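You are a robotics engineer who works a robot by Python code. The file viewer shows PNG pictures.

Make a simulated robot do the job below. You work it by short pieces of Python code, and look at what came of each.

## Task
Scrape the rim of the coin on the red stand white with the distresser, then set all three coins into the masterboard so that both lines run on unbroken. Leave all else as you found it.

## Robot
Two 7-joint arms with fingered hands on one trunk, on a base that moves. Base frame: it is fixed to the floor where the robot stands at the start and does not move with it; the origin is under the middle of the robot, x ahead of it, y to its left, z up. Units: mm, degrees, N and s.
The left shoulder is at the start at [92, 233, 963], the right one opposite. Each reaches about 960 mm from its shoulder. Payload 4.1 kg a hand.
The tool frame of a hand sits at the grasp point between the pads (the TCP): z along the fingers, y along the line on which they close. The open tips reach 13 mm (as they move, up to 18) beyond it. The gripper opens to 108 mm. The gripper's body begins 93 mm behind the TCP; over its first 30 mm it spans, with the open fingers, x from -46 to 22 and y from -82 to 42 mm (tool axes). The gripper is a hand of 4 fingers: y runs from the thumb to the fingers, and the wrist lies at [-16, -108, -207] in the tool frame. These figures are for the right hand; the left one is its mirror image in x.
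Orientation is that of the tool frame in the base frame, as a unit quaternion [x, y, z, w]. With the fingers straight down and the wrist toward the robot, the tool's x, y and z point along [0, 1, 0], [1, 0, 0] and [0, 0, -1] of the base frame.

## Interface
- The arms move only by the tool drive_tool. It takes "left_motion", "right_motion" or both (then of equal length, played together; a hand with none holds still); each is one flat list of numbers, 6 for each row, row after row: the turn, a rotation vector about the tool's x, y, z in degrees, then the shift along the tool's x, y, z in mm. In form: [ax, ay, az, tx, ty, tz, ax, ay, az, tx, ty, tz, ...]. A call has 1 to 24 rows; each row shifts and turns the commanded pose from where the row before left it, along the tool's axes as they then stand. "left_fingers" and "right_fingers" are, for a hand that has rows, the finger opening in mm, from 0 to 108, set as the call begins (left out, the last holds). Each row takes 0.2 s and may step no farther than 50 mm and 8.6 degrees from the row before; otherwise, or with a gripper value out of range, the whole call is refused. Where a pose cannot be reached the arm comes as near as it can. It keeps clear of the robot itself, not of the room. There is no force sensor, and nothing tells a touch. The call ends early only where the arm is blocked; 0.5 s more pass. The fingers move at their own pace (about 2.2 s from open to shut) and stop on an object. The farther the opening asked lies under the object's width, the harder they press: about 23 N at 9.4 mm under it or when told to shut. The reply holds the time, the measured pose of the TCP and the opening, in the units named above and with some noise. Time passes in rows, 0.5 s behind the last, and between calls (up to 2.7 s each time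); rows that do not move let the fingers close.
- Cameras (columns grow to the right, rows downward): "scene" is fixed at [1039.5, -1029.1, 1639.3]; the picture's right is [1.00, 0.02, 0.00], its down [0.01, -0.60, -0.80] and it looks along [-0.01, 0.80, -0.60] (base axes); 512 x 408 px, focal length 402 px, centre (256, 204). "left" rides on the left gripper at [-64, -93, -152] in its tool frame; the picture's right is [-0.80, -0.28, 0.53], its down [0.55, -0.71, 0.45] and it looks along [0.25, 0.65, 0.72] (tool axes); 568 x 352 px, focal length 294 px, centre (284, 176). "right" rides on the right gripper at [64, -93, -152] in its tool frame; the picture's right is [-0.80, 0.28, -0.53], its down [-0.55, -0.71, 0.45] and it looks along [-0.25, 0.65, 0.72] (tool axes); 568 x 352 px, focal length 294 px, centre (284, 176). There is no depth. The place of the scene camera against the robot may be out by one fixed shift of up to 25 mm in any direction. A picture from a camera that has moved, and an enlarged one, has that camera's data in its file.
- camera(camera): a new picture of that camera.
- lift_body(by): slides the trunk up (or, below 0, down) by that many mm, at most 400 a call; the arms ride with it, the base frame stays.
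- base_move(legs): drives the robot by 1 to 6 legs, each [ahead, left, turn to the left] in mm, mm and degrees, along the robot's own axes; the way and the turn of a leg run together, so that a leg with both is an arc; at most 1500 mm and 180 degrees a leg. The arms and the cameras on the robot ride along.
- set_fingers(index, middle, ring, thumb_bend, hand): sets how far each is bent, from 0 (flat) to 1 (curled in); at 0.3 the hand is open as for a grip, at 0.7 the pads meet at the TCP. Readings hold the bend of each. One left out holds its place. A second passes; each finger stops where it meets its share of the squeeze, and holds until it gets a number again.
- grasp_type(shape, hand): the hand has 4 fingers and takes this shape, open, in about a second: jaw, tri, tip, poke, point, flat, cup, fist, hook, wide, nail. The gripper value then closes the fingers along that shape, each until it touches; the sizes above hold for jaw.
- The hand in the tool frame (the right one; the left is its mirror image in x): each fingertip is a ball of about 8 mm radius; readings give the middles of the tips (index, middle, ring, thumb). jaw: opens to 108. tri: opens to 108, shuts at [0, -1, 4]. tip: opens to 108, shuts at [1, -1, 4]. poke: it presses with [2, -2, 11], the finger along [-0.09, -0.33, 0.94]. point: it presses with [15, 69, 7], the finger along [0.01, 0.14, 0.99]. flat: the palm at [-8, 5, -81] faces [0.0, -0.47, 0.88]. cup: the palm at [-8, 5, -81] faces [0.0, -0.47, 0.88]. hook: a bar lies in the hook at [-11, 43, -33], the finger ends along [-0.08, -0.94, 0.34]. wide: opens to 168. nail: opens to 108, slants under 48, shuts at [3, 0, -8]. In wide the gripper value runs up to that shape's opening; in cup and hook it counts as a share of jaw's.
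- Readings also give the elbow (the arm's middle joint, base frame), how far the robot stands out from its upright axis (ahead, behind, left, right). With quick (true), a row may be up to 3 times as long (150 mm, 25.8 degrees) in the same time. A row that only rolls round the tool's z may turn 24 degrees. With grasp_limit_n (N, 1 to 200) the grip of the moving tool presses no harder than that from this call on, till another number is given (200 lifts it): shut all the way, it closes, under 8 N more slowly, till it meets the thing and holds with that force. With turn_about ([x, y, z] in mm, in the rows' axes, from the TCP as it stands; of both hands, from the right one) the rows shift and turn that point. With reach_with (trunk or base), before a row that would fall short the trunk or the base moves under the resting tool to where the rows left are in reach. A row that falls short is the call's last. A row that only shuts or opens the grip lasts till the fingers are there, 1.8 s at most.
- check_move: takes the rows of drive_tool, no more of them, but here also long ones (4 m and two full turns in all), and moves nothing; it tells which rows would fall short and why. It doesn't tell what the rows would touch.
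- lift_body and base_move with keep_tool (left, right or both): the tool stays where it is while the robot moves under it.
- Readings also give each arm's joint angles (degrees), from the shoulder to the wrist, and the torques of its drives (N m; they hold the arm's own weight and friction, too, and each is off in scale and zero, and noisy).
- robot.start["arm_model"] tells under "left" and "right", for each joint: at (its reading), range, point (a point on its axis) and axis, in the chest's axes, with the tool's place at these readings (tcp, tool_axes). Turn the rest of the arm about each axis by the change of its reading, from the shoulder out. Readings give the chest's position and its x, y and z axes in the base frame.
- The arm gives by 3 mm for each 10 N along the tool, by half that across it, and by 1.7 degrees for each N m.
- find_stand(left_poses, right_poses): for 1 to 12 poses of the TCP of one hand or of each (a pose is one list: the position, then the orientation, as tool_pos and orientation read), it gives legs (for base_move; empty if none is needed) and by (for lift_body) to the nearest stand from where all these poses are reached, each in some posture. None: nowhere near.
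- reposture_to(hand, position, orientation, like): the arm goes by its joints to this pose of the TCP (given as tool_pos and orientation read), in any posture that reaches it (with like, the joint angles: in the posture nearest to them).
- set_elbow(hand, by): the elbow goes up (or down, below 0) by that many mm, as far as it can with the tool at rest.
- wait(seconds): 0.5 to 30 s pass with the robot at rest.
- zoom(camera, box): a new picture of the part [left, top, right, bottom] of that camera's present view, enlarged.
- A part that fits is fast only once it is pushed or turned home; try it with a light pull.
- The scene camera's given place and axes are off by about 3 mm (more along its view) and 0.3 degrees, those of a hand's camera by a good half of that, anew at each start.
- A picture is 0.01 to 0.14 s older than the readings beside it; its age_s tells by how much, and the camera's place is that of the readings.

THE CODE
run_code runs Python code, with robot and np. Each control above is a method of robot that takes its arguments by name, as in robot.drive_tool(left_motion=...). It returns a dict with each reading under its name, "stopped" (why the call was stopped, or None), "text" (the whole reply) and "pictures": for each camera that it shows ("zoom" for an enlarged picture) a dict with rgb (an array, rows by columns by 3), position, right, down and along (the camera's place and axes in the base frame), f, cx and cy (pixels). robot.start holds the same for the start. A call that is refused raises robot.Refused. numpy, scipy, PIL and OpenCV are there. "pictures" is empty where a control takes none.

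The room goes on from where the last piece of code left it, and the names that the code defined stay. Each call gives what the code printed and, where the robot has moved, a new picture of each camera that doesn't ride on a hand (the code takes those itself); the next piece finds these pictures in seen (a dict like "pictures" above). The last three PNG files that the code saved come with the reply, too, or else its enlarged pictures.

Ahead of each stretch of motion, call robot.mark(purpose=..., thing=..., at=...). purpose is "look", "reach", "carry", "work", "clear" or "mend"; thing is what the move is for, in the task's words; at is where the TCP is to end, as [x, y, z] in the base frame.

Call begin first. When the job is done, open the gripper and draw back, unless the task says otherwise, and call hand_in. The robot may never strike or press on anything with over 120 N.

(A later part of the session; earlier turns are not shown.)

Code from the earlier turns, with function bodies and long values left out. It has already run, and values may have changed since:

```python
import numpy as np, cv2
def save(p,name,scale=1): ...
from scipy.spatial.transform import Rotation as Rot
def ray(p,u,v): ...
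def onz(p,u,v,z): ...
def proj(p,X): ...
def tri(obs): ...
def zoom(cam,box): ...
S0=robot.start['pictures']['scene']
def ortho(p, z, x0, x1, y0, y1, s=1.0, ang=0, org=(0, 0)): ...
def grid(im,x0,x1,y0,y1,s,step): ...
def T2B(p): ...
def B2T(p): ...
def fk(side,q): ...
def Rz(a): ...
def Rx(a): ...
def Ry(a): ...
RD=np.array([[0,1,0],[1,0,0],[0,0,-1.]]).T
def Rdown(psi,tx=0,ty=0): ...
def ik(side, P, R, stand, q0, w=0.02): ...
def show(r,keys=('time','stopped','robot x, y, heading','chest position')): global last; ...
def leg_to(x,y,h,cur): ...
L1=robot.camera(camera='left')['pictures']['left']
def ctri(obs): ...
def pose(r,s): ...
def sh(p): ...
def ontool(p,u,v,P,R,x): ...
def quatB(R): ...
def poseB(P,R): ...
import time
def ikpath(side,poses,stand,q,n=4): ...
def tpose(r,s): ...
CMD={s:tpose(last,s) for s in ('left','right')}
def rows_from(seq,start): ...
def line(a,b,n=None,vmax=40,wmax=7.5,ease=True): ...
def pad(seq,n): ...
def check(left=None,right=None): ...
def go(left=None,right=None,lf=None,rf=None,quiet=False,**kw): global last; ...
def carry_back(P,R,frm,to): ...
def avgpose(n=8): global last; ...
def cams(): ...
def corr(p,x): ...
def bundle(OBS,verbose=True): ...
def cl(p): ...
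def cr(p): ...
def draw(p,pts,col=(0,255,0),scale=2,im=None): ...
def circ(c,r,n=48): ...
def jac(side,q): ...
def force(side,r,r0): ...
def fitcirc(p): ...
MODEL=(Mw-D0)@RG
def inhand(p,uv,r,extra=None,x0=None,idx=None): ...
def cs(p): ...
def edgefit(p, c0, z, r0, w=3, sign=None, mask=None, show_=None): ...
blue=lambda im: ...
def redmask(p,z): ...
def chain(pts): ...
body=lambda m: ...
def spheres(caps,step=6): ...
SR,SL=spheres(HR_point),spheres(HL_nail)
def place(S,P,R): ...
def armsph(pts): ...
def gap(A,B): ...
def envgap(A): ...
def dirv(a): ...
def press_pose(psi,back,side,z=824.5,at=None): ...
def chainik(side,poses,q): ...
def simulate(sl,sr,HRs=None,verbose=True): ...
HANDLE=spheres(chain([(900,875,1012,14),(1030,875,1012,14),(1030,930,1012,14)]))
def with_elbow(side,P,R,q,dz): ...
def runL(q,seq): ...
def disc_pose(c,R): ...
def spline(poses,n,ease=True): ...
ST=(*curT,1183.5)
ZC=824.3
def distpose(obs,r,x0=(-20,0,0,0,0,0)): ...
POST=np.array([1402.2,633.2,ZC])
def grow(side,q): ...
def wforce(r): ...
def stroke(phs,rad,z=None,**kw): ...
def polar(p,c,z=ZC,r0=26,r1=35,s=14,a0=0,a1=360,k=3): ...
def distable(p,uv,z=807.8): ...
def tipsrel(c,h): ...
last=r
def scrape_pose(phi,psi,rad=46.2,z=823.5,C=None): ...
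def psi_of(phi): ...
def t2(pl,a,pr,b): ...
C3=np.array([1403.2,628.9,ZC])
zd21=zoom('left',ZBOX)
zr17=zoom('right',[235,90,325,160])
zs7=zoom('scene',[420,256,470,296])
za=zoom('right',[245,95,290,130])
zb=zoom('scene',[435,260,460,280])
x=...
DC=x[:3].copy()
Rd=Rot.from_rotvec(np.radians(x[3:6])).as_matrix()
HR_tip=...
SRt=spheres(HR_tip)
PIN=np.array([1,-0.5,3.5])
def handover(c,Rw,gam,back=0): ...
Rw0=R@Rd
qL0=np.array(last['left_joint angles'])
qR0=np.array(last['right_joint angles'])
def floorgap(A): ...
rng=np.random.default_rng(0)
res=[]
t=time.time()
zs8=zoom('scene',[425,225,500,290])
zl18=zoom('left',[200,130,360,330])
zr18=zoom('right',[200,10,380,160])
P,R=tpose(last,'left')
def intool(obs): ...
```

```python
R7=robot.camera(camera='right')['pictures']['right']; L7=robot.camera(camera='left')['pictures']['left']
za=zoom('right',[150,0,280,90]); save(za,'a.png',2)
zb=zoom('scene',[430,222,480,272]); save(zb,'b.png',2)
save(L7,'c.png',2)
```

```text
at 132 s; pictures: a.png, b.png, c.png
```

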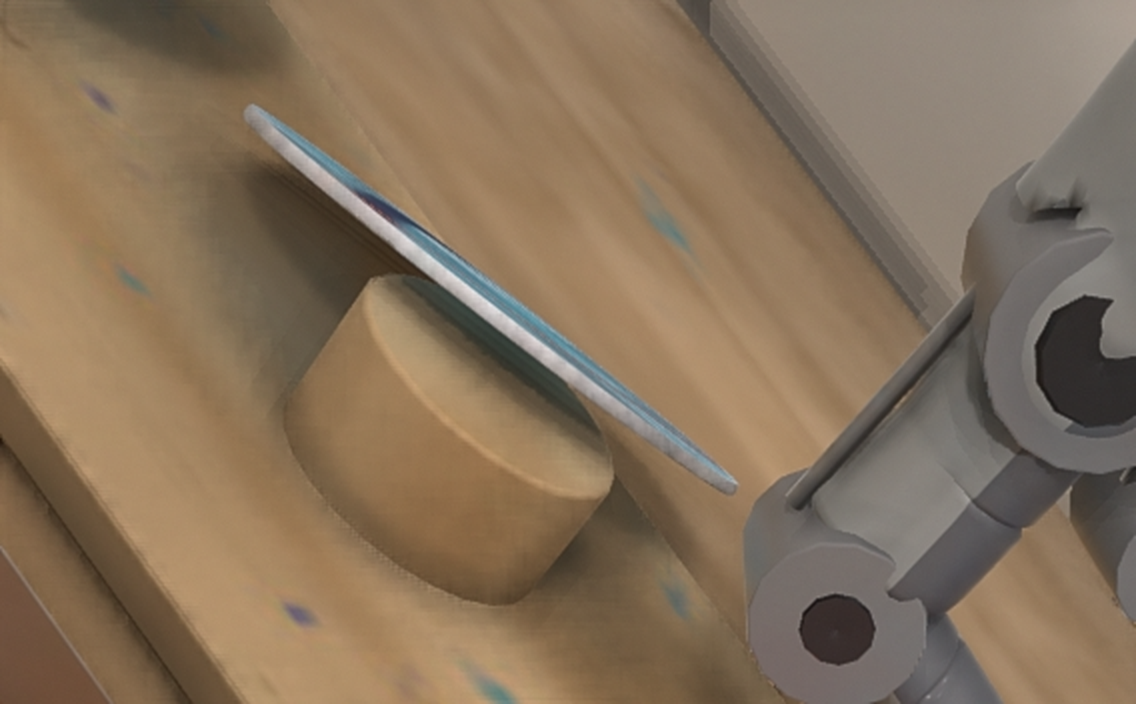

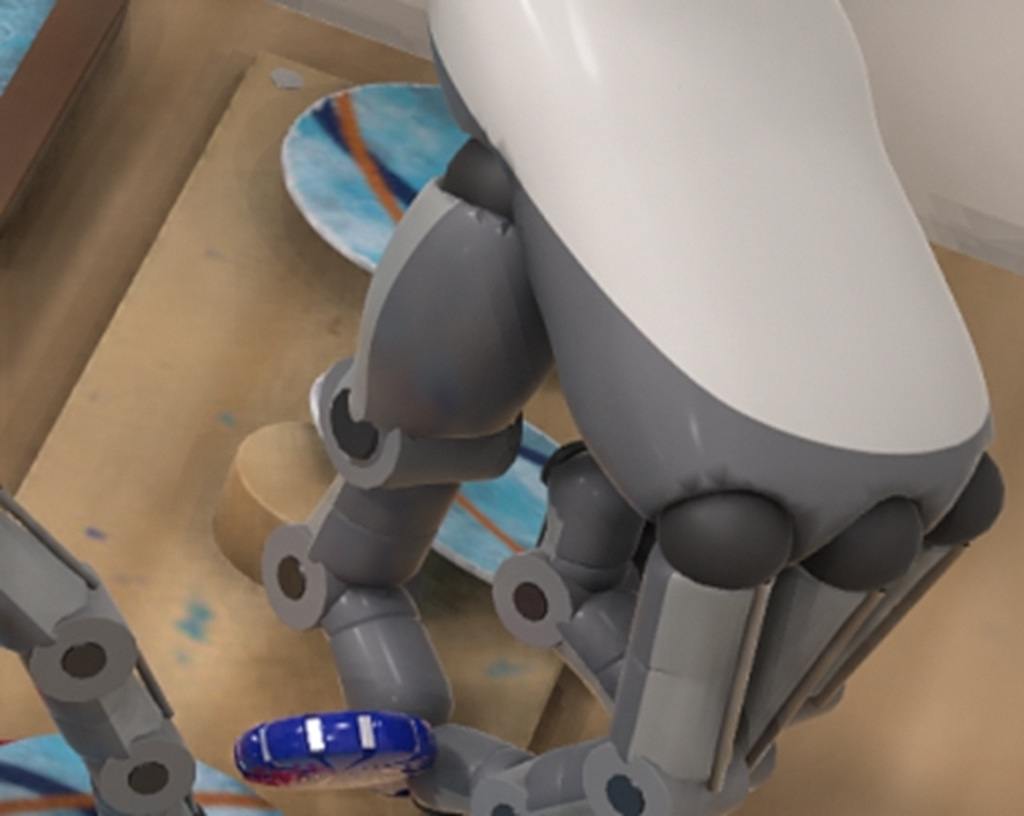

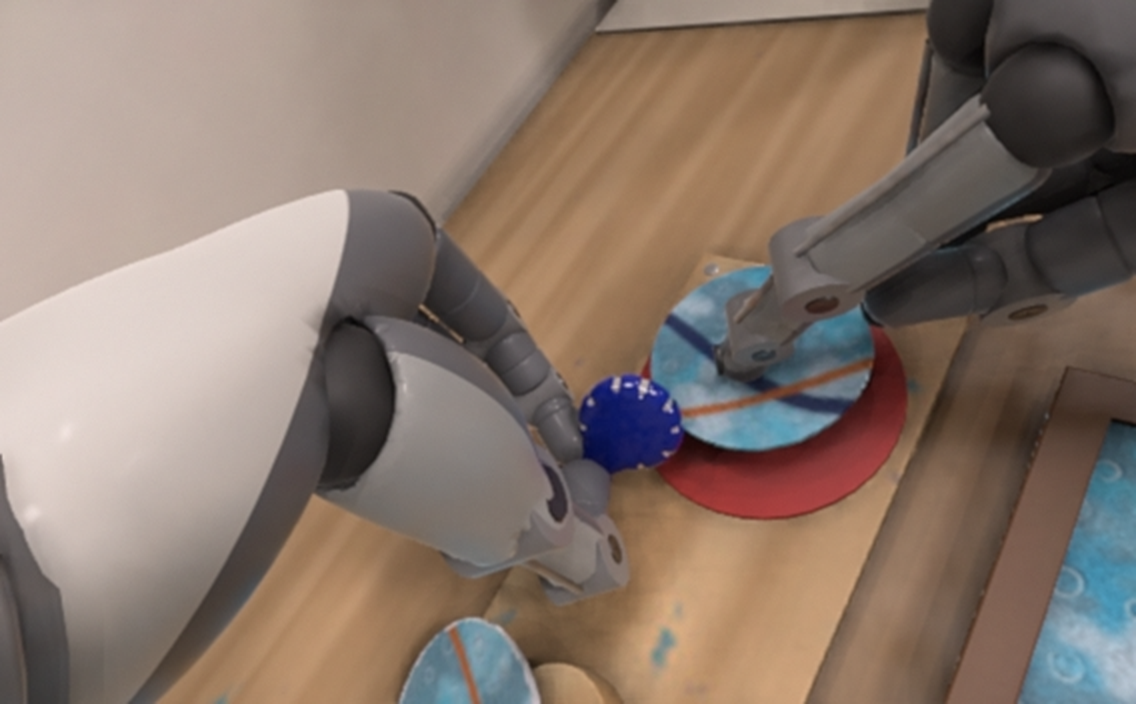

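```python
print('thumb MCP cap',intool([(cr(zr18),535,172),(cs(zs8),295,287)]),'mid DIP cap',intool([(cr(zr18),586,295),(cs(zs8),431,424)]))
HL_nail=chain([(-10,33,-86,11),(-2.5,40.6,-39,10.5),(0,23.7,-15,9.5),(-3,6,-7.5,8)])+chain([(-8,-30,-103,15),(-2,-40,-50,14)])+chain([(-2,-40,-50,11),(3,-33.4,-16,10.5)])+chain([(3,-33.4,-16,10),(-1.7,-9.5,-7.6,8.5)])+chain([(10,35,-86,11),(10,30,-38,10.5),(10,3,-40,10)])+chain([(32,30,-88,11),(28,24,-41,10.5),(27,-3,-46,10)])+body(-1)
SL=spheres(HL_nail,3)
def hr_tip(w):
    e=w/2+7
    return chain([(12,33,-88,11),(6,30+e*0.55,-42,10.5),(3,e+12,-16,9.5),(1,e,4,8)])+chain([(-10,35,-86,11),(-10,33,-36,10.5),(-10,4,-36,10)])+chain([(-32,30,-88,11),(-28,26,-40,10.5),(-27,-3,-44,10)])+chain([(10,-30,-103,15),(6,-30-e*0.45,-52,14)])+chain([(6,-30-e*0.45,-52,11),(0,-e-12,-19,10.5),(-1,-e,3,8.5)])+body(1)
SRt=spheres(hr_tip(20),3)
for ds in (0,-3):
  for gam in (-60,-40,-20,0,20,40,60,80):
    l,rr=handover([1380,600,900],Rw0,gam); rr=(rr[0]+Rw0[:,0]*ds,rr[1]); A=place(SL,*l); B=place(SRt,*rr); print(ds,gam,gap(A,B).round(1),end=' | ')
  print()
```

```text
thumb MCP cap (array([-14.3, -31.6, -54.7]), [np.float64(0.3), np.float64(0.3)]) mid DIP cap (array([  1.9,   0.7, -42.1]), [np.float64(0.5), np.float64(0.5)])
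0 -60 -14.8 | 0 -40 4.4 | 0 -20 3.9 | 0 0 3.3 | 0 20 2.6 | 0 40 1.9 | 0 60 1.3 | 0 80 0.9 | 
-3 -60 -12.2 | -3 -40 7.4 | -3 -20 6.9 | -3 0 6.2 | -3 20 5.5 | -3 40 4.8 | -3 60 4.3 | -3 80 3.9 |
at 132 s; pictures: none, as the robot has not moved
```

```python
SLc=spheres(HL_nail); SRc=spheres(hr_tip(24))
def evalho(c,Rw,gam):
    l,rr=handover(c,Rw,gam)
    qa,ea,pa=ik('left',*l,ST,qL0); qb,eb,pb=ik('right',*rr,ST,qR0)
    if ea>1 or eb>1: return None
    A=np.vstack([place(SLc,*l),armsph(pa)]); B=np.vstack([place(SRc,*rr),armsph(pb)])
    m=min(*envgap(A),*envgap(B),floorgap(A),floorgap(B),gap(A,HANDLE),gap(armsph(pa),B),gap(armsph(pb),A))
    dl=np.degrees(Rot.from_matrix(l[1]@R.T).magnitude()); dr=np.degrees(Rot.from_matrix(rr[1]@CMD['right'][1].T).magnitude())
    lim=max(0,abs(qb[6])-150)+max(0,abs(qb[5])-105)*2+max(0,abs(qa[5])-105)*2+max(0,50-qa[3])
    return (dl+1.5*dr+3*max(0,35-m)+2*lim+0.5*(70-gam)+0.3*(c[2]-860),m,dl,dr,c,Rw,gam,qa,qb,pa[3],pb[3])
res=[]; t=time.time()
while time.time()-t<25:
    if len(res)>25:
        res.sort(key=lambda z:z[0]); z=res[rng.integers(4)]
        Rw=Rot.from_rotvec(rng.normal(size=3)*np.radians(7)).as_matrix()@z[5]; c=np.clip(z[4]+rng.normal(size=3)*12,[1330,560,860],[1460,700,950]); gam=np.clip(z[6]+rng.normal()*8,-25,75)
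    else:
        Rw=Rot.from_rotvec(rng.normal(size=3)*np.radians(20)+np.radians([-30,0,20])).as_matrix()@Rw0
        c=np.array([rng.uniform(1340,1440),rng.uniform(580,680),rng.uniform(870,930)]); gam=rng.uniform(-25,50)
    z=evalho(c,Rw,gam)
    if z: res.append(z)
res.sort(key=lambda z:z[0]); print(len(res))
for z in res[:6]: print(np.round(z[:4]),z[4].round(),round(z[6]),np.degrees(Rot.from_matrix(z[5]@Rw0.T).as_rotvec()).round(),z[7].round(),z[8].round(),z[9].round(),z[10].round())
print(np.round(res[0][5].T,2).tolist()); l,rr=handover(res[0][4],res[0][5],res[0][6]); print(np.round(l[1].T,2).tolist(),np.round(rr[1].T,2).tolist())
```

```text
272
[193.  35.  50.  61.] [1368.  700.  899.] -9 [-26. -15.  40.] [ 21.  22. -14. 111.  47. -60.  16.] [  49.    7.  -59.   98.    2. -103.  129.] [892. 746. 861.] [1277.  297.  946.]
[194.  37.  44.  66.] [1359.  700.  894.] -11 [-22. -13.  35.] [ 22.  26. -16. 111.  50. -62.  15.] [  48.    5.  -58.   97.    2. -105.  131.] [890. 770. 875.] [1265.  304.  938.]
[195.  35.  46.  66.] [1389.  694.  895.] -9 [-19. -15.  39.] [ 25.  21. -17. 109.  40. -62.  17.] [ 47.  10. -57.  99.   2. -96. 131.] [917. 748. 870.] [1282.  272.  936.]
[195.  35.  54.  61.] [1374.  700.  895.] -8 [-22.  -8.  49.] [ 23.  19. -16. 111.  35. -71.  29.] [ 49.  10. -54. 100.  14. -96. 123.] [916. 737. 863.] [1292.  277.  950.]
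[195.  34.  54.  63.] [1380.  700.  885.] -4 [-28.   0.  46.] [ 26.  24. -17. 105.  50. -67.  29.] [  51.    7.  -53.   94.   15. -102.  124.] [917. 771. 885.] [1286.  300.  957.]
[196.  33.  50.  61.] [1361.  700.  890.] -8 [-26. -17.  39.] [ 19.  21. -13. 111.  46. -58.  14.] [  48.    7.  -62.   98.   -2. -101.  131.] [880. 738. 854.] [1271.  291.  937.]
[[0.18, 0.65, -0.74], [0.28, 0.69, 0.67], [0.95, -0.32, -0.06]]
[[0.05, 0.88, -0.47], [0.93, 0.13, 0.35], [0.37, -0.45, -0.81]] [[0.3, 0.78, 0.55], [0.95, -0.32, -0.06], [0.13, 0.54, -0.83]]
at 132 s; pictures: none, as the robot has not moved
```

```python
HO=evalho(np.array([1378,690,897.]),res[0][5],-5); print(np.round(HO[:4]),HO[7].round(),HO[8].round(),HO[9].round(),HO[10].round())
SLp=SR*np.array([-1,1,1,1]); SRs=spheres(hr_tip(6))
TIPL=np.array([-14.5,67.5,-0.3])
def pressL(psi,back,side,z=ZC,at=None):
    R_=Rz(psi)@RD@Rx(-back)@Ry(side); c=np.array(POST*0.5+C3*0.5 if at is None else at,float).copy(); c[2]=z+6.5
    return c-R_@TIPL,R_
def scrapeR(phi,beta=0,rad=46,z=824.5,lean=0,pitch=0,C=None,pin=PIN):
    C=C3 if C is None else C
    R_=Rdown(phi+90+beta)@Ry(lean)@Rx(pitch); c=C+rad*dirv(phi); c[2]=z
    return c-R_@pin,R_
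phis=np.arange(-90,76,15)
for lean,pitch in ((0,0),(10,0),(10,10)):
    q=qR0; RA=[]
    print('lean',lean,'pitch',pitch)
    for ph in phis:
        ps=scrapeR(ph,lean=lean,pitch=pitch); q,e,p=ik('right',*ps,ST,q); B=np.vstack([place(SRs,*ps),armsph(p)]); RA.append(B)
        print(' ',ph,q.round(),round(e),p[3].round(),np.round(envgap(B)))
    for psi,back,side in ((0,14,0),(-20,14,0),(-35,14,0),(-20,14,-15),(-50,14,0)):
        ps=pressL(psi,back,side); q,e,p=ik('left',*ps,ST,HO[7]); A=np.vstack([place(SLp,*ps),armsph(p)])
        print('  L',psi,back,side,q.round(),round(e),p[3].round(),np.round([envgap(A)[0],gap(A,HANDLE),floorgap(armsph(p))]),[int(gap(A,B)) for B in RA])
```

```text
[222.  25.  50.  63.] [ 22.  20. -15. 110.  45. -60.  17.] [  47.    9.  -60.  100.   -1. -100.  130.] [901. 739. 860.] [1280.  277.  937.]
lean 0 pitch 0
  -90 [  52.   20.  -66.  101.   19. -107.  102.] 0 [1329.  233.  974.] [168.  88.]
  -75 [ 53.  25. -67. 103.  21. -96.  90.] 0 [1346.  204.  989.] [154.  80.]
  -60 [ 54.  30. -68. 104.  24. -83.  78.] 0 [1359.  182. 1004.] [138.  76.]
  -45 [ 55.  33. -69. 103.  30. -71.  65.] 0 [1369.  167. 1021.] [125.  74.]
  -30 [ 58.  35. -70. 100.  39. -59.  49.] 0 [1379.  163. 1040.] [117.  63.]
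  -15 [ 61.  36. -71.  95.  52. -50.  29.] 0 [1387.  170. 1061.] [115.  41.]
  0 [ 64.  34. -71.  89.  69. -47.   4.] 0 [1390.  189. 1075.] [90. 23.]
  15 [ 65.  30. -66.  81.  85. -52. -22.] 0 [1385.  217. 1075.] [64. 14.]
  30 [ 67.  25. -62.  70.  95. -61. -45.] 0 [1376.  254. 1076.] [44. 15.]
  45 [ 70.  18. -59.  58. 101. -72. -65.] 0 [1362.  298. 1083.] [32. 30.]
  60 [ 74.  11. -58.  43. 103. -83. -83.] 0 [1337.  350. 1097.] [28. 60.]
  75 [  79.   -1.  -46.   21.   92.  -95. -105.] 4 [1288.  416. 1115.] [ 36. 111.]
  L 0 14 0 [ 16.  15. -32. 117.   9. -71.  18.] 0 [883. 690. 833.] [169. 158.  15.] [7, 16, 32, 31, 31, 31, 30, 29, 29, 28, 22, 8]
  L -20 14 0 [ 22.  26. -30. 114.  37. -64.   1.] 0 [887. 765. 871.] [94. 86. 37.] [21, 32, 32, 32, 31, 31, 30, 29, 29, 18, 4, -7]
  L -35 14 0 [ 27.  29. -27. 107.  58. -65. -19.] 0 [909. 792. 897.] [67. 53. 48.] [32, 32, 32, 32, 31, 30, 30, 29, 18, 4, -6, -20]
  L -20 14 -15 [ 24.  26. -24. 107.  57. -66.  -5.] 0 [898. 771. 879.] [73. 70. 31.] [32, 32, 32, 32, 31, 31, 30, 27, 22, 12, -1, -13]
  L -50 14 0 [ 33.  26. -22.  95.  72. -74. -40.] 0 [951. 786. 912.] [36. 48. 45.] [32, 32, 32, 32, 31, 30, 30, 19, 5, -5, -19, -29]
lean 10 pitch 0
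  -90 [  48.   24.  -65.  106.   16. -100.  106.] 0 [1329.  198.  962.] [168.  83.]
  -75 [ 49.  29. -65. 107.  19. -87.  95.] 0 [1345.  169.  979.] [150.  77.]
  -60 [ 50.  34. -66. 106.  25. -74.  81.] 0 [1358.  150.  998.] [130.  73.]
  -45 [ 53.  36. -67. 103.  35. -61.  66.] 0 [1370.  142. 1021.] [114.  58.]
  -30 [ 57.  38. -68.  98.  49. -52.  47.] 0 [1381.  148. 1045.] [103.  30.]
  -15 [ 61.  36. -68.  91.  67. -47.  22.] 0 [1387.  168. 1062.] [85. 11.]
  0 [ 63.  32. -64.  82.  83. -52.  -6.] 0 [1385.  200. 1065.] [53. -2.]
  15 [ 65.  26. -60.  69.  94. -62. -30.] 0 [1376.  244. 1068.] [29. -2.]
  30 [ 69.  18. -57.  54. 100. -73. -51.] 0 [1360.  299. 1079.] [13. 16.]
  45 [ 76.   6. -52.  28. 101. -86. -75.] 0 [1318.  381. 1107.] [ 6. 65.]
  60 [ 78.  -0. -44.  21.  91. -93. -88.] 15 [1294.  410. 1114.] [24. 98.]
  75 [ 79.  -2. -47.  21.  91. -98. -99.] 27 [1282.  423. 1117.] [ 37. 124.]
  L 0 14 0 [ 16.  15. -32. 117.   9. -71.  18.] 0 [883. 690. 833.] [169. 158.  15.] [22, 32, 32, 32, 31, 31, 30, 30, 29, 28, 27, 11]
  L -20 14 0 [ 22.  26. -30. 114.  37. -64.   1.] 0 [887. 765. 871.] [94. 86. 37.] [32, 32, 32, 32, 31, 31, 30, 29, 29, 23, 7, -7]
  L -35 14 0 [ 27.  29. -27. 107.  58. -65. -19.] 0 [909. 792. 897.] [67. 53. 48.] [32, 32, 32, 32, 31, 31, 30, 29, 23, 8, -6, -16]
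  L -20 14 -15 [ 24.  26. -24. 107.  57. -66.  -5.] 0 [898. 771. 879.] [73. 70. 31.] [32, 32, 32, 32, 31, 31, 30, 29, 28, 18, 3, -12]
  L -50 14 0 [ 33.  26. -22.  95.  72. -74. -40.] 0 [951. 786. 912.] [36. 48. 45.] [32, 32, 32, 32, 31, 31, 30, 24, 8, -6, -16, -24]
lean 10 pitch 10
  -90 [ 49.  25. -60. 105.  27. -97. 102.] 0 [1334.  195.  969.] [154.  81.]
  -75 [ 50.  29. -60. 104.  32. -87.  88.] 0 [1348.  177.  985.] [134.  77.]
  -60 [ 52.  31. -60. 102.  38. -78.  73.] 0 [1358.  169. 1001.] [116.  71.]
  -45 [ 54.  32. -60.  97.  47. -70.  55.] 0 [1367.  171. 1018.] [103.  51.]
  -30 [ 57.  31. -60.  91.  58. -65.  35.] 0 [1374.  185. 1033.] [96. 31.]
  -15 [ 60.  29. -59.  84.  69. -64.  14.] 0 [1375.  209. 1045.] [72. 19.]
  0 [ 64.  25. -58.  74.  79. -67.  -7.] 0 [1372.  243. 1056.] [51. 16.]
  15 [ 67.  20. -57.  63.  86. -73. -28.] 0 [1362.  283. 1067.] [36. 27.]
  30 [ 71.  13. -56.  50.  91. -79. -47.] 0 [1345.  330. 1083.] [30. 50.]
  45 [ 77.   4. -55.  31.  93. -86. -69.] 0 [1311.  390. 1107.] [31. 92.]
  60 [ 81.  -2. -53.  21.  91. -92. -86.] 8 [1281.  425. 1121.] [ 49. 129.]
  75 [ 81.  -4. -56.  21.  91. -96. -97.] 14 [1269.  436. 1122.] [ 72. 152.]
  L 0 14 0 [ 16.  15. -32. 117.   9. -71.  18.] 0 [883. 690. 833.] [169. 158.  15.] [30, 32, 32, 32, 31, 31, 30, 29, 29, 28, 21, 5]
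  L -20 14 0 [ 22.  26. -30. 114.  37. -64.   1.] 0 [887. 765. 871.] [94. 86. 37.] [32, 32, 32, 32, 31, 31, 30, 29, 29, 16, 0, -14]
  L -35 14 0 [ 27.  29. -27. 107.  58. -65. -19.] 0 [909. 792. 897.] [67. 53. 48.] [32, 32, 32, 32, 31, 31, 30, 29, 17, 0, -14, -25]
  L -20 14 -15 [ 24.  26. -24. 107.  57. -66.  -5.] 0 [898. 771. 879.] [73. 70. 31.] [32, 32, 32, 32, 31, 31, 30, 29, 28, 11, -5, -19]
  L -50 14 0 [ 33.  26. -22.  95.  72. -74. -40.] 0 [951. 786. 912.] [36. 48. 45.] [32, 32, 32, 32, 31, 30, 30, 18, 1, -14, -25, -29]
at 132 s; pictures: none, as the robot has not moved
```

```python
HOc=np.array([1378,690,902.]); HOR=HO[5]; GAM=-5
l,rr=handover(HOc,HOR,GAM,back=75)
PLc,RLc=CMD['left']; PRc,RRc=CMD['right']
sl=spline([(PLc,RLc),(PLc+[2,-3,22],RLc),(PLc+[-8,3,52],RLc@Rot.from_rotvec(Rot.from_matrix(RLc.T@l[1]).as_rotvec()*0.2).as_matrix()),l],20)
rr2=(rr[0]+[-10,-25,0],rr[1])
sr=spline([(PRc,RRc),(PRc+[0,0,16],RRc),(PRc+[-8,-14,55],RRc@Rot.from_rotvec(Rot.from_matrix(RRc.T@rr[1]).as_rotvec()*0.2).as_matrix()),rr2],20)
o=simulate(sl,sr)
print('open tip gap',gap(place(spheres(hr_tip(108)),*rr2),place(SL,*l)))
C2n=np.array([1425,757,826.]); print([int(min(np.maximum(np.linalg.norm(A[:,:2]-C2n[:2],axis=1)-34,A[:,2]-838)-A[:,3])) for A in [place(SL,*p) for p in sl]])
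check(sl,sr)
```

```text
hands, Lwall, Lposter, Rwall, Rposter, eL, eR, Lelbow v,z, Relbow z, q6L, q6R
[[  42   55  212  208   82    0    0  804  993  985  -70  -99]
 [  42   54  210  208   82    0    0  805  997  987  -70 -100]
 [  45   52  210  208   82    0    0  807  998  986  -71 -101]
 [  51   48  213  209   81    0    0  811  997  984  -70 -103]
 [  58   44  217  210   81    0    0  815  994  981  -70 -104]
 [  63   40  221  210   80    0    0  819  991  978  -69 -105]
 [  67   38  225  208   81    0    0  821  985  974  -68 -106]
 [  72   36  230  206   81    0    0  823  977  970  -67 -108]
 [  77   36  235  205   82    0    0  823  969  966  -65 -109]
 [  81   36  240  203   83    0    0  823  960  962  -64 -110]
 [  86   37  245  201   85    0    0  822  951  958  -62 -111]
 [  91   40  249  200   86    0    0  819  942  955  -61 -112]
 [  95   43  252  198   88    0    0  816  932  951  -59 -112]
 [  98   48  255  196   90    0    0  811  923  948  -58 -113]
 [ 101   51  257  194   92    0    0  806  914  945  -57 -113]
 [ 103   52  260  192   94    0    0  801  906  943  -56 -114]
 [ 104   53  262  190   97    0    0  795  899  941  -55 -114]
 [ 105   55  264  189   99    0    0  789  892  940  -55 -114]
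 [ 106   56  266  187  101    0    0  783  886  939  -54 -114]
 [ 106   57  267  185  103    0    0  779  881  938  -54 -114]]
open tip gap 63.16553947786301
[7, 9, 10, 16, 21, 26, 29, 31, 33, 34, 35, 36, 36, 35, 35, 35, 37, 37, 37, 37]
every row is in reach
left fingertips at the last pose, as now bent (base frame): [[1542.0, -203.0, 892.0], [1538.0, -162.0, 924.0], [1545.0, -144.0, 921.0], [1529.0, -196.0, 886.0]]
right fingertips at the last pose, as now bent (base frame): [[1519.0, -306.0, 969.0], [1429.0, -281.0, 1006.0], [1413.0, -288.0, 1002.0], [1483.0, -292.0, 992.0]]
at 132 s; pictures: scene
```

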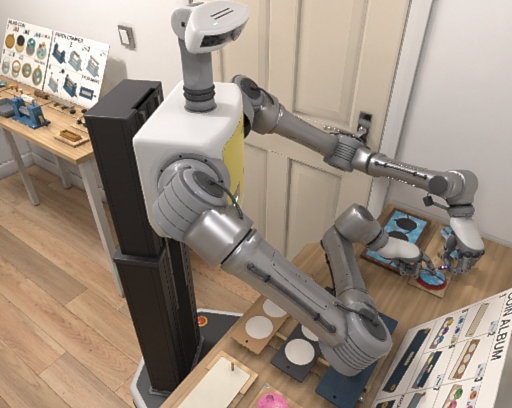

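```python
zh=zoom('scene',[310,100,390,165]); save(zh,'a.png',2)
im=cv2.resize(L1['rgb'][280:352,140:240],None,fx=8,fy=8,interpolation=cv2.INTER_CUBIC); im2=cv2.resize(S0['rgb'][100:172,300:400],None,fx=8,fy=8,interpolation=cv2.INTER_CUBIC); save(np.hstack([im,im2]),'b.png')
```

```text
at 132 s; pictures: a.png, b.png
```

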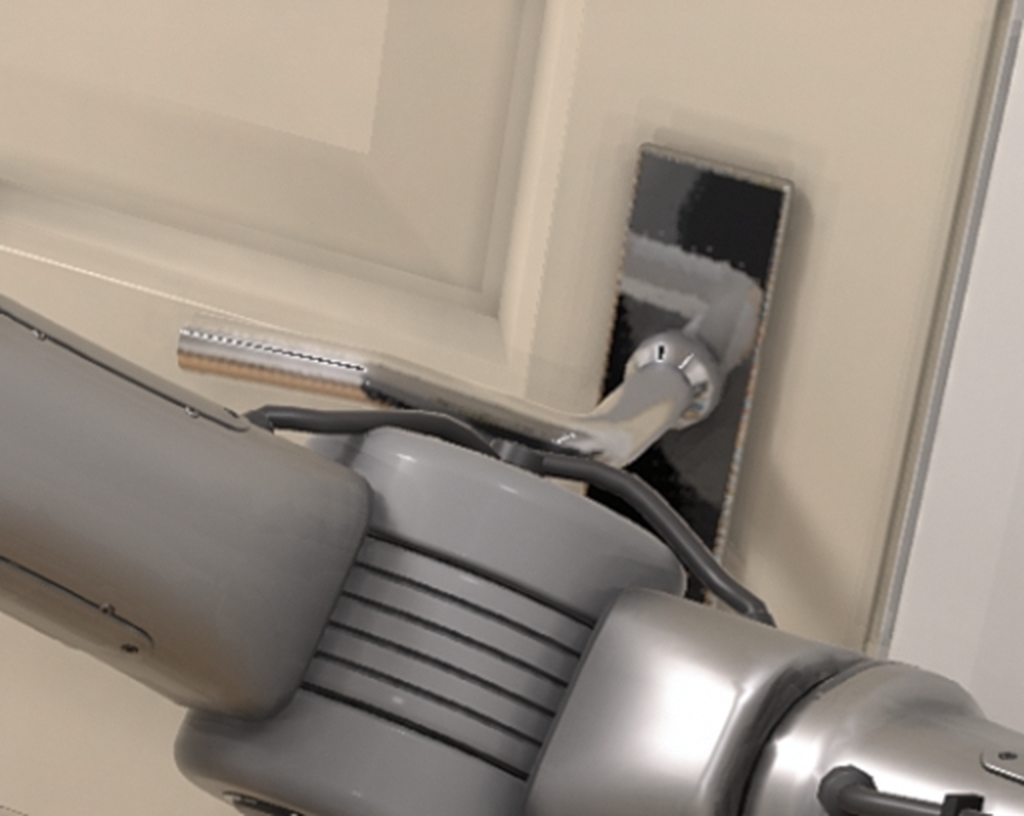

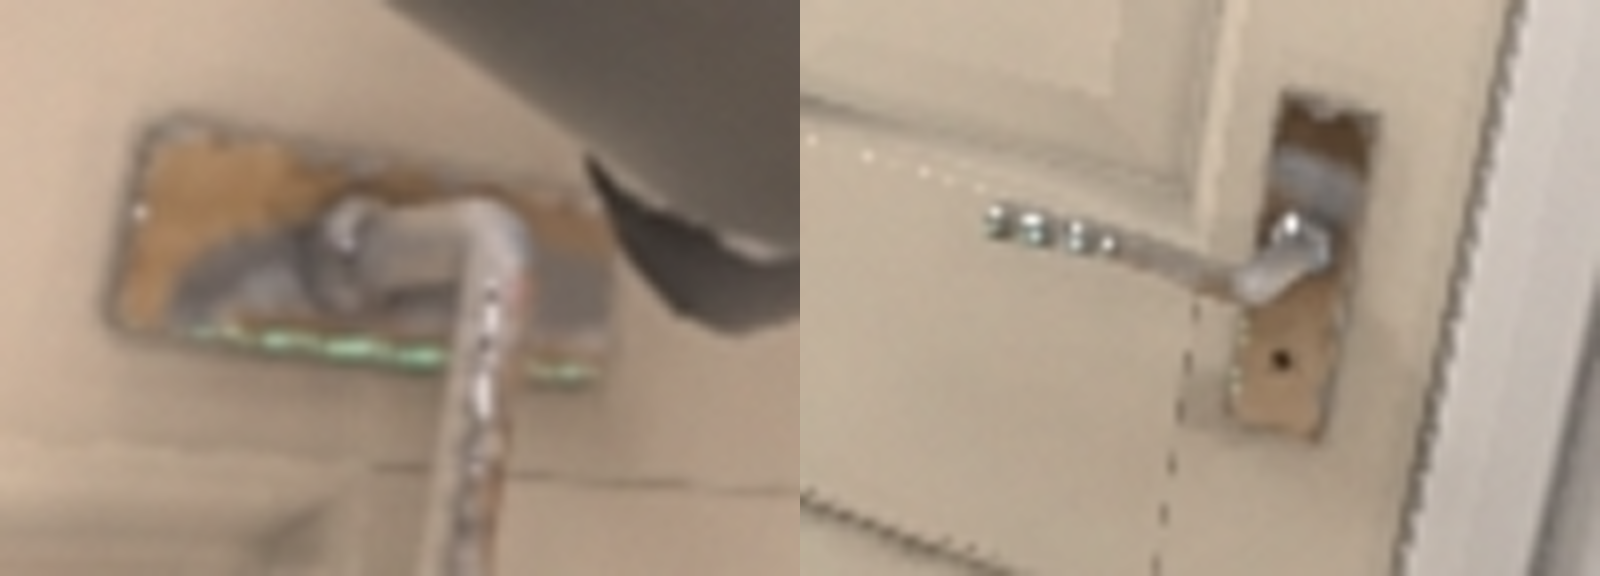

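```python
X,e=tri([(cl(L1),140+497/8,280+232/8),(cs(zh),590/2,443/2)]); print('bend',B2T(X),e); Hb=B2T(X)
X,e=tri([(cl(L1),140+160/8,280+115/8),(cs(zh),793/2,183/2)]); print('plate',B2T(X),e)
o_,d_=ray(cs(zh),180/2,347/2); o_=B2T(o_); d_=B2T(d_); He=o_+d_*(Hb[1]-o_[1])/d_[1]; print('end',He)
HANDLE=spheres(chain([(*He,10),(*Hb,10),(Hb[0],940,Hb[2],10)]))
E=B2T(last['left_elbow']); print('elbow',E,proj(cs(zh),T2B(E))*2,np.linalg.norm(T2B(E)-cs(zh)['position'])/zh['f']/2)
print(runL(np.array(last['left_joint angles']),sl)[:,8:])
```

```text
bend [1039.1  876.7 1025.6] [np.float64(0.0), np.float64(0.0)]
plate [1061.1  927.8 1082.5] [np.float64(1.0), np.float64(1.0)]
end [ 922.9  876.7 1018.6]
elbow [1031.2  805.   991.8] [420.  666.1] 0.25759680680573016
[[1034  804  993   55   11]
 [1036  805  997   54    8]
 [1035  807  998   52    6]
 [1030  811  997   48    3]
 [1023  815  994   44    0]
 [1015  819  991   40   -2]
 [1005  821  985   38   -2]
 [ 995  823  977   36    2]
 [ 984  823  969   36    7]
 [ 973  823  960   36   13]
 [ 962  822  951   37   19]
 [ 951  819  942   40   23]
 [ 940  816  932   43   28]
 [ 930  811  923   48   33]
 [ 921  806  914   51   38]
 [ 913  801  906   52   43]
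 [ 906  795  899   53   48]
 [ 899  789  892   55   52]
 [ 894  783  886   56   56]
 [ 889  779  881   57   58]]
at 132 s; pictures: none, as the robot has not moved
```

```python
q=with_elbow('left',*CMD['left'],np.array(last['left_joint angles']),-40); o=runL(q,sl); print(o[:,5],o[:,8:].T)
robot.mark(purpose='mend',thing='distresser',at=list(T2B(l[0])))
r=robot.set_elbow(hand='left',by=-40); show(r)
o=runL(np.array(last['left_joint angles']),sl); print(o[:,-1])
if o[:,-1].min()>20:
    r=go(sl,sr)
    r=robot.grasp_type(shape='tip',hand='right'); last=r; print(r['right_fingertips'],r['left_fingertips'],r['left_gripper_width'])
L8,R8=cams(); save(L8,'a.png',2); save(R8,'b.png',2)
```

```text
[-81 -82 -82 -82 -82 -82 -81 -80 -79 -78 -77 -75 -74 -73 -72 -71 -70 -69 -68 -68] [[1042 1044 1044 1040 1034 1028 1020 1011 1002  992  983  974  965  957  949  942  936  930  926  922]
 [ 755  756  757  759  761  762  763  761  759  756  752  747  741  735  728  721  714  708  702  697]
 [ 953  956  957  954  951  946  939  931  922  913  905  896  888  880  872  866  860  855  850  847]
 [  74   75   75   72   69   65   61   58   55   53   51   50   50   50   51   52   53   55   56   57]
 [  73   71   69   69   69   70   72   73   75   77   79   81   83   84   86   88   89   91   92   93]]
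{'time': 133.3, 'stopped': None, 'robot x, y, heading': [869.5, -219.1, -7.3], 'chest position': [872.0, -217.9, 1184.7]}
left T [1433.3  682.6  819.2] psi -36.6 z [ -8.1 -11.1 -99. ] w 1.0 q [ 45.  18. -25.  80.  60. -81. -22.] elbow [1035.  752.  950.]
right T [1349.6  589.6  811.8] psi 27.9 z [ 29.6   0.8 -95.5] w 0.1 q [ 54.  24. -85. 110.   2. -99.  94.] elbow [1337.  212.  982.]
[73 71 70 69 69 71 72 74 76 77 79 81 83 85 87 88 90 91 92 93]
{'time': 138.3, 'stopped': None}
left T [1383.   704.3  881.4] psi 8.1 z [ 37.1 -45.  -81.2] w 0.1 q [ 21.  13.  -8. 111.  43. -67.  12.] elbow [919. 699. 848.]
right T [1356.1  619.6  963. ] psi -18.7 z [ 15.   58.4 -79.8] w 0.1 q [  46.   13.  -56.  118.    1. -114.  126.] elbow [1291.  249.  940.]
left err [-1.4 -0.8 -1.2] [-0.1  0.1  0.1]
right err [-0.3  1.4 -0.9] [-0.1 -0.   0.1]
[[0.6, 59.3, 3.3], [-9.3, -3.7, -50.2], [-27.0, -8.2, -61.0], [-7.0, -56.4, 2.8]] [[-2.9, 5.6, -7.1], [9.5, -2.6, -63.8], [26.8, -4.2, -70.9], [-1.1, -7.0, -7.3]] 0.1
at 139 s; pictures: scene, a.png, b.png
```

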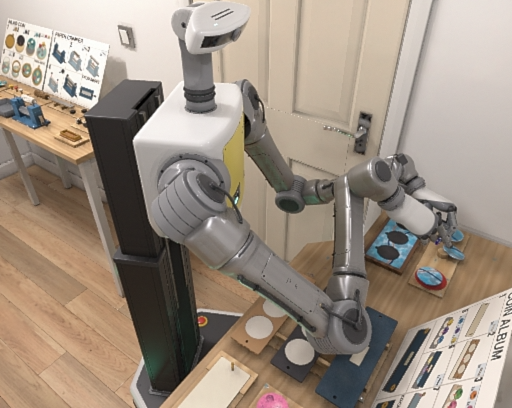

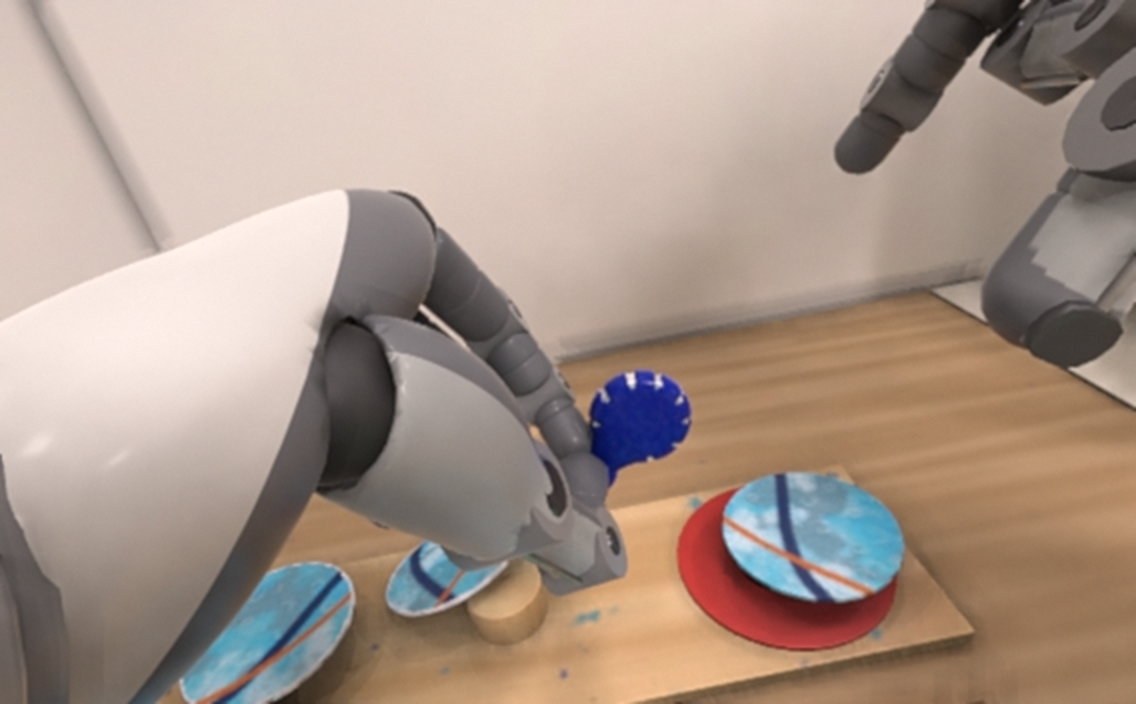

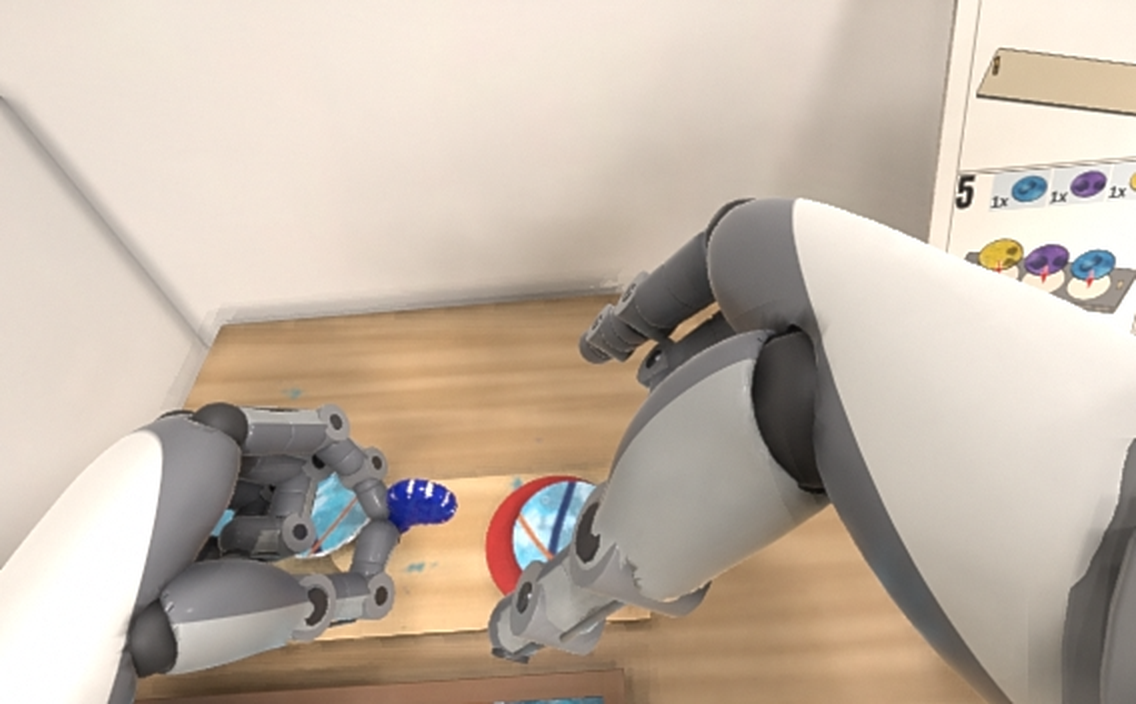

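```python
import inspect
L8,R8=cams(); save(L8,'a.png',2); save(R8,'b.png',2)
S=robot.camera(camera='scene')['pictures']['scene']; save(S,'c.png',2)
print(DC,Rd,HOc,HOR,PIN)
```

```text
[-22.7  -1.  -11.3] [[ 0.9  0.3 -0.2]
 [-0.   0.6  0.8]
 [ 0.4 -0.8  0.5]] [1378.  690.  902.] [[ 0.2  0.3  0.9]
 [ 0.6  0.7 -0.3]
 [-0.7  0.7 -0.1]] [ 1.  -0.5  3.5]
at 139 s; pictures: a.png, b.png, c.png
```

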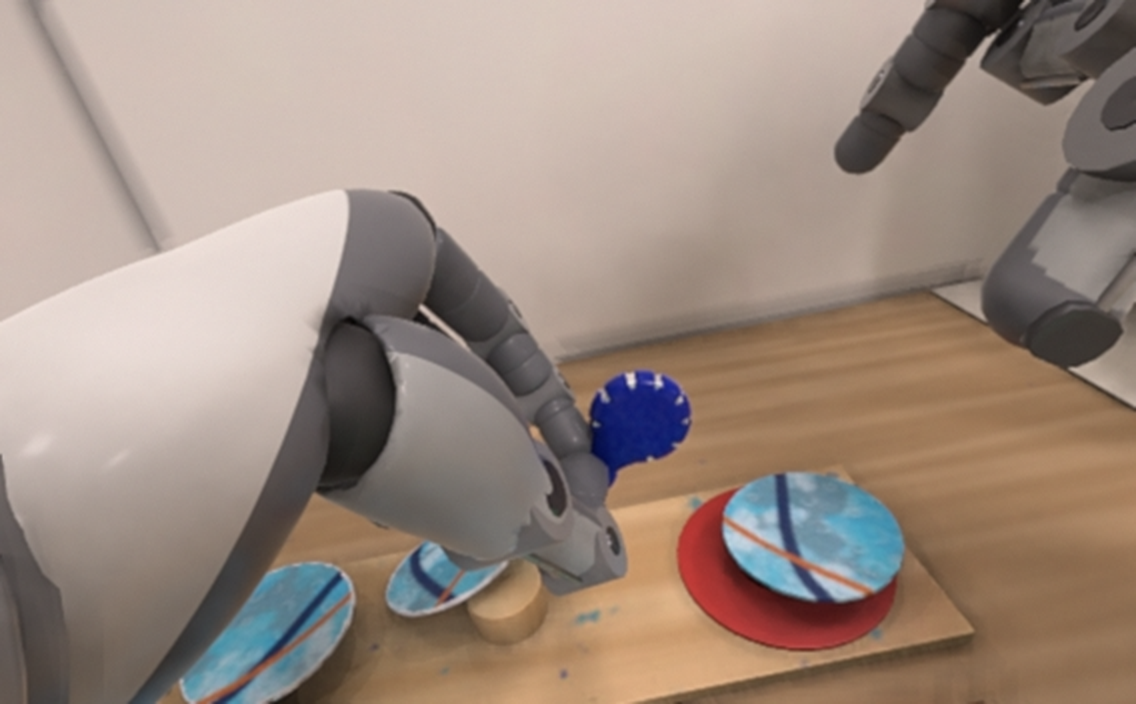

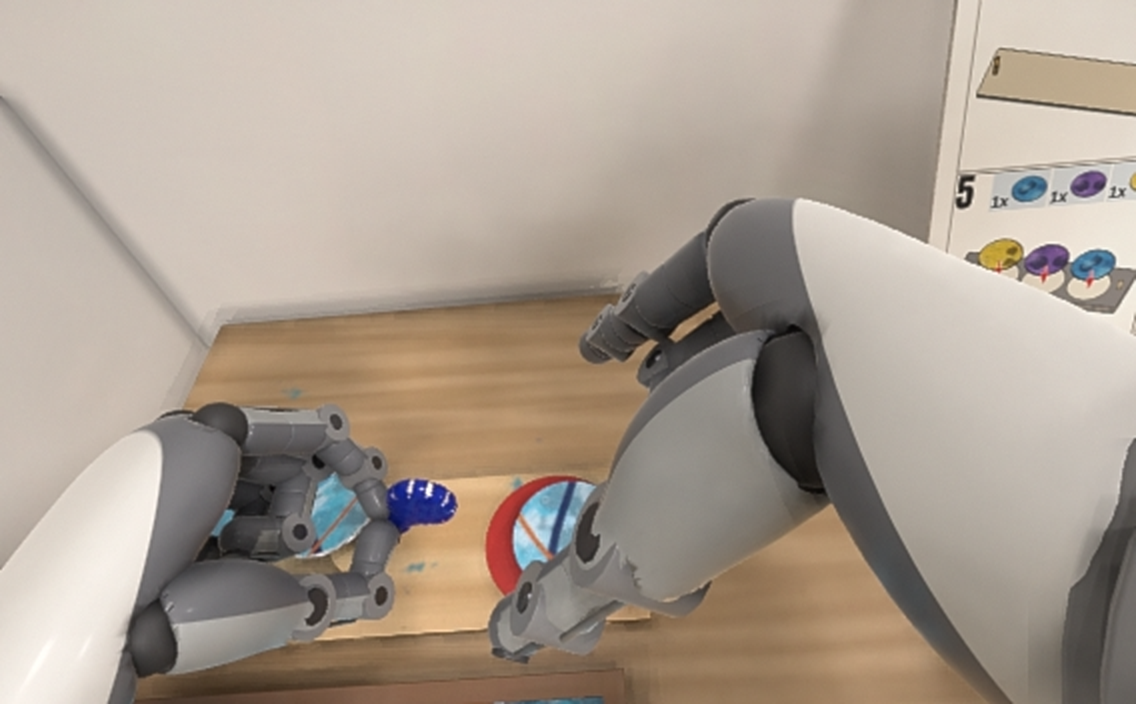

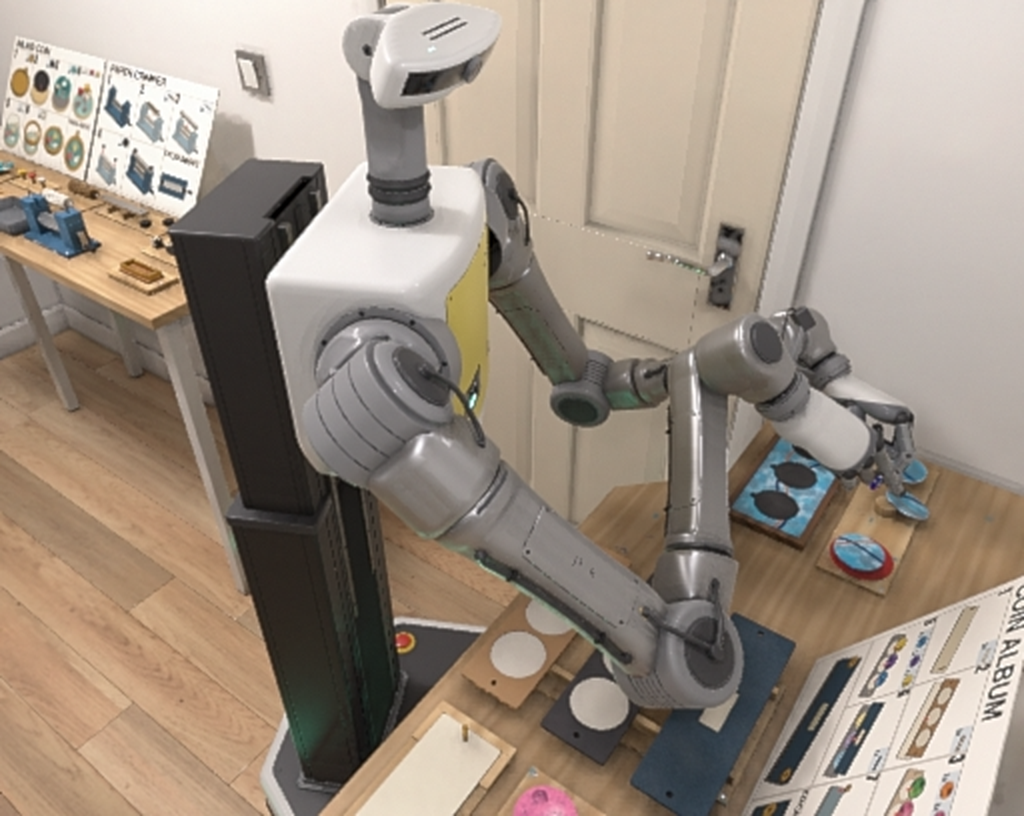

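```python
zl=zoom('left',[275,165,365,255]); zr=zoom('right',[170,210,260,300])
save(zl,'a.png',2); save(zr,'b.png',2); print(zl['rgb'].shape,zr['rgb'].shape)
P,R=tpose(last,'left'); print(P,R)
```

```text
(352, 568, 3) (352, 568, 3)
[1383.1  704.4  881.4] [[ 0.1  0.9  0.4]
 [ 0.9  0.1 -0.5]
 [-0.5  0.4 -0.8]]
at 139 s; pictures: a.png, b.png
```

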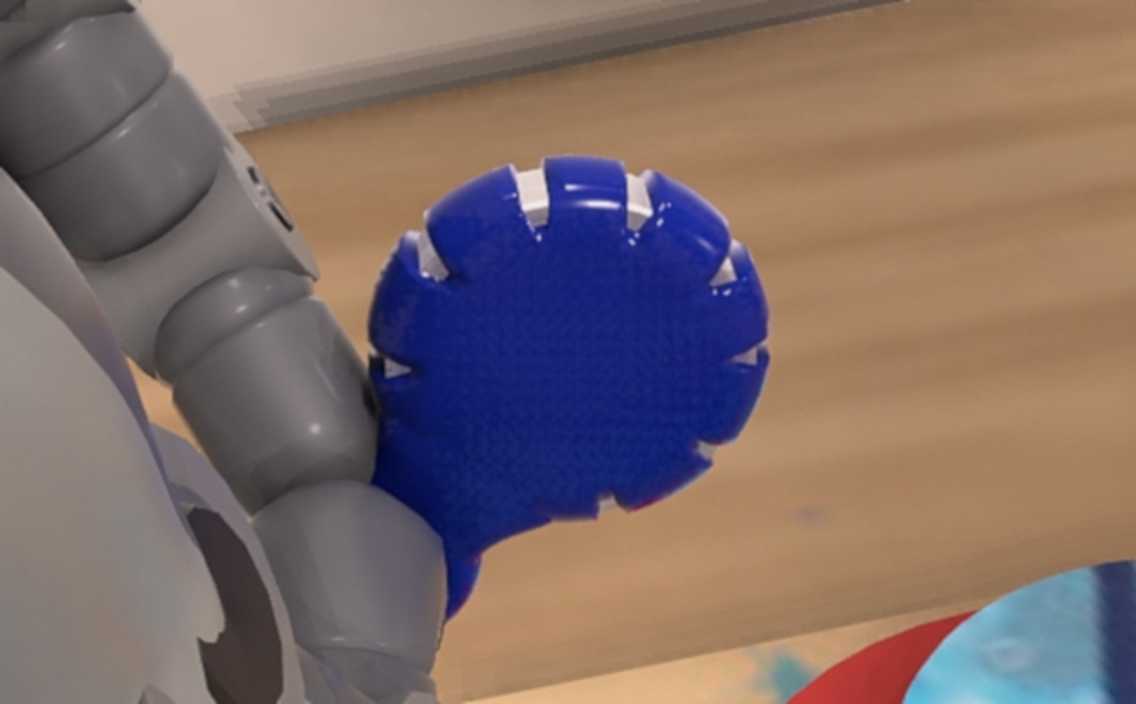

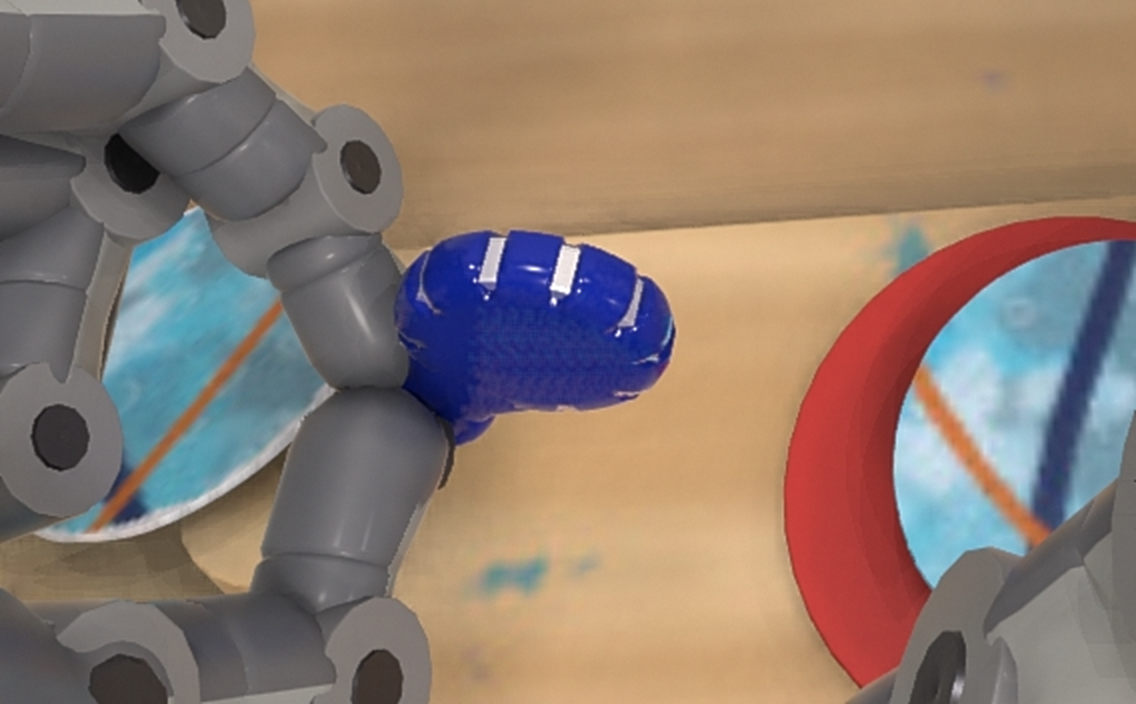

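```python
uvl=[(395,368),(432,272),(537,220),(637,222),(722,276),(745,356),(705,452),(608,503)]
uvr=[(425,300),(487,282),(562,290),(630,321),(655,358),(625,395),(565,408)]
x=distpose([(cl(zl),range(8),uvl),(cr(zr),range(1,8),uvr)],last,np.r_[DC,-53.7,-19.9,-11.3])
x1=distpose([(cl(zl),range(8),uvl)],last,np.r_[DC,-53.7,-19.9,-11.3])
for i in range(1,8): print(i,t2(zl,uvl[i],zr,uvr[i-1]))
P,R=tpose(last,'left')
Rn=Rot.from_rotvec(np.radians(x[3:])).as_matrix()
np.set_printoptions(precision=2,suppress=True)
print(P+R@x[:3]); print(R@Rn); print(HOR)
print(last['left_fingers'] if 'left_fingers' in last else [k for k in last])
```

```text
in hand [-25.4   4.9  -4.5 -61.  -10.5 -13.8] res 14.1 centre [1384.7  684.6  898.6]
in hand [-24.8   5.9  -3.6 -62.7  -8.7 -13.7] res 4.1 centre [1386.   684.9  897.9]
1 [1383.7  693.4  907.3]
2 [1383.4  685.4  910.4]
3 [1383.   677.9  908.6]
4 [1381.9  671.9  902.9]
5 [1381.   670.8  895.8]
6 [1379.8  675.2  888.8]
7 [1380.4  683.1  885.2]
[1384.72  684.63  898.58]
[[ 0.05  0.13  0.99]
 [ 0.71  0.69 -0.13]
 [-0.7   0.71 -0.06]]
[[ 0.18  0.28  0.95]
 [ 0.65  0.69 -0.32]
 [-0.74  0.67 -0.06]]
['stopped', 'text', 'time', 'left_tool_pos', 'left_orientation', 'left_gripper_width', 'left_shape', 'left_bend', 'left_fingertips', 'left_joint angles', 'left_joint torques', 'left_elbow', 'right_tool_pos', 'right_orientation', 'right_gripper_width', 'right_shape', 'right_bend', 'right_fingertips', 'right_joint angles', 'right_joint torques', 'right_elbow', 'trunk travel left (down, up)', 'robot x, y, heading', 'stands out', 'chest position', 'chest axes', 'pictures']
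at 139 s; pictures: none, as the robot has not moved
```

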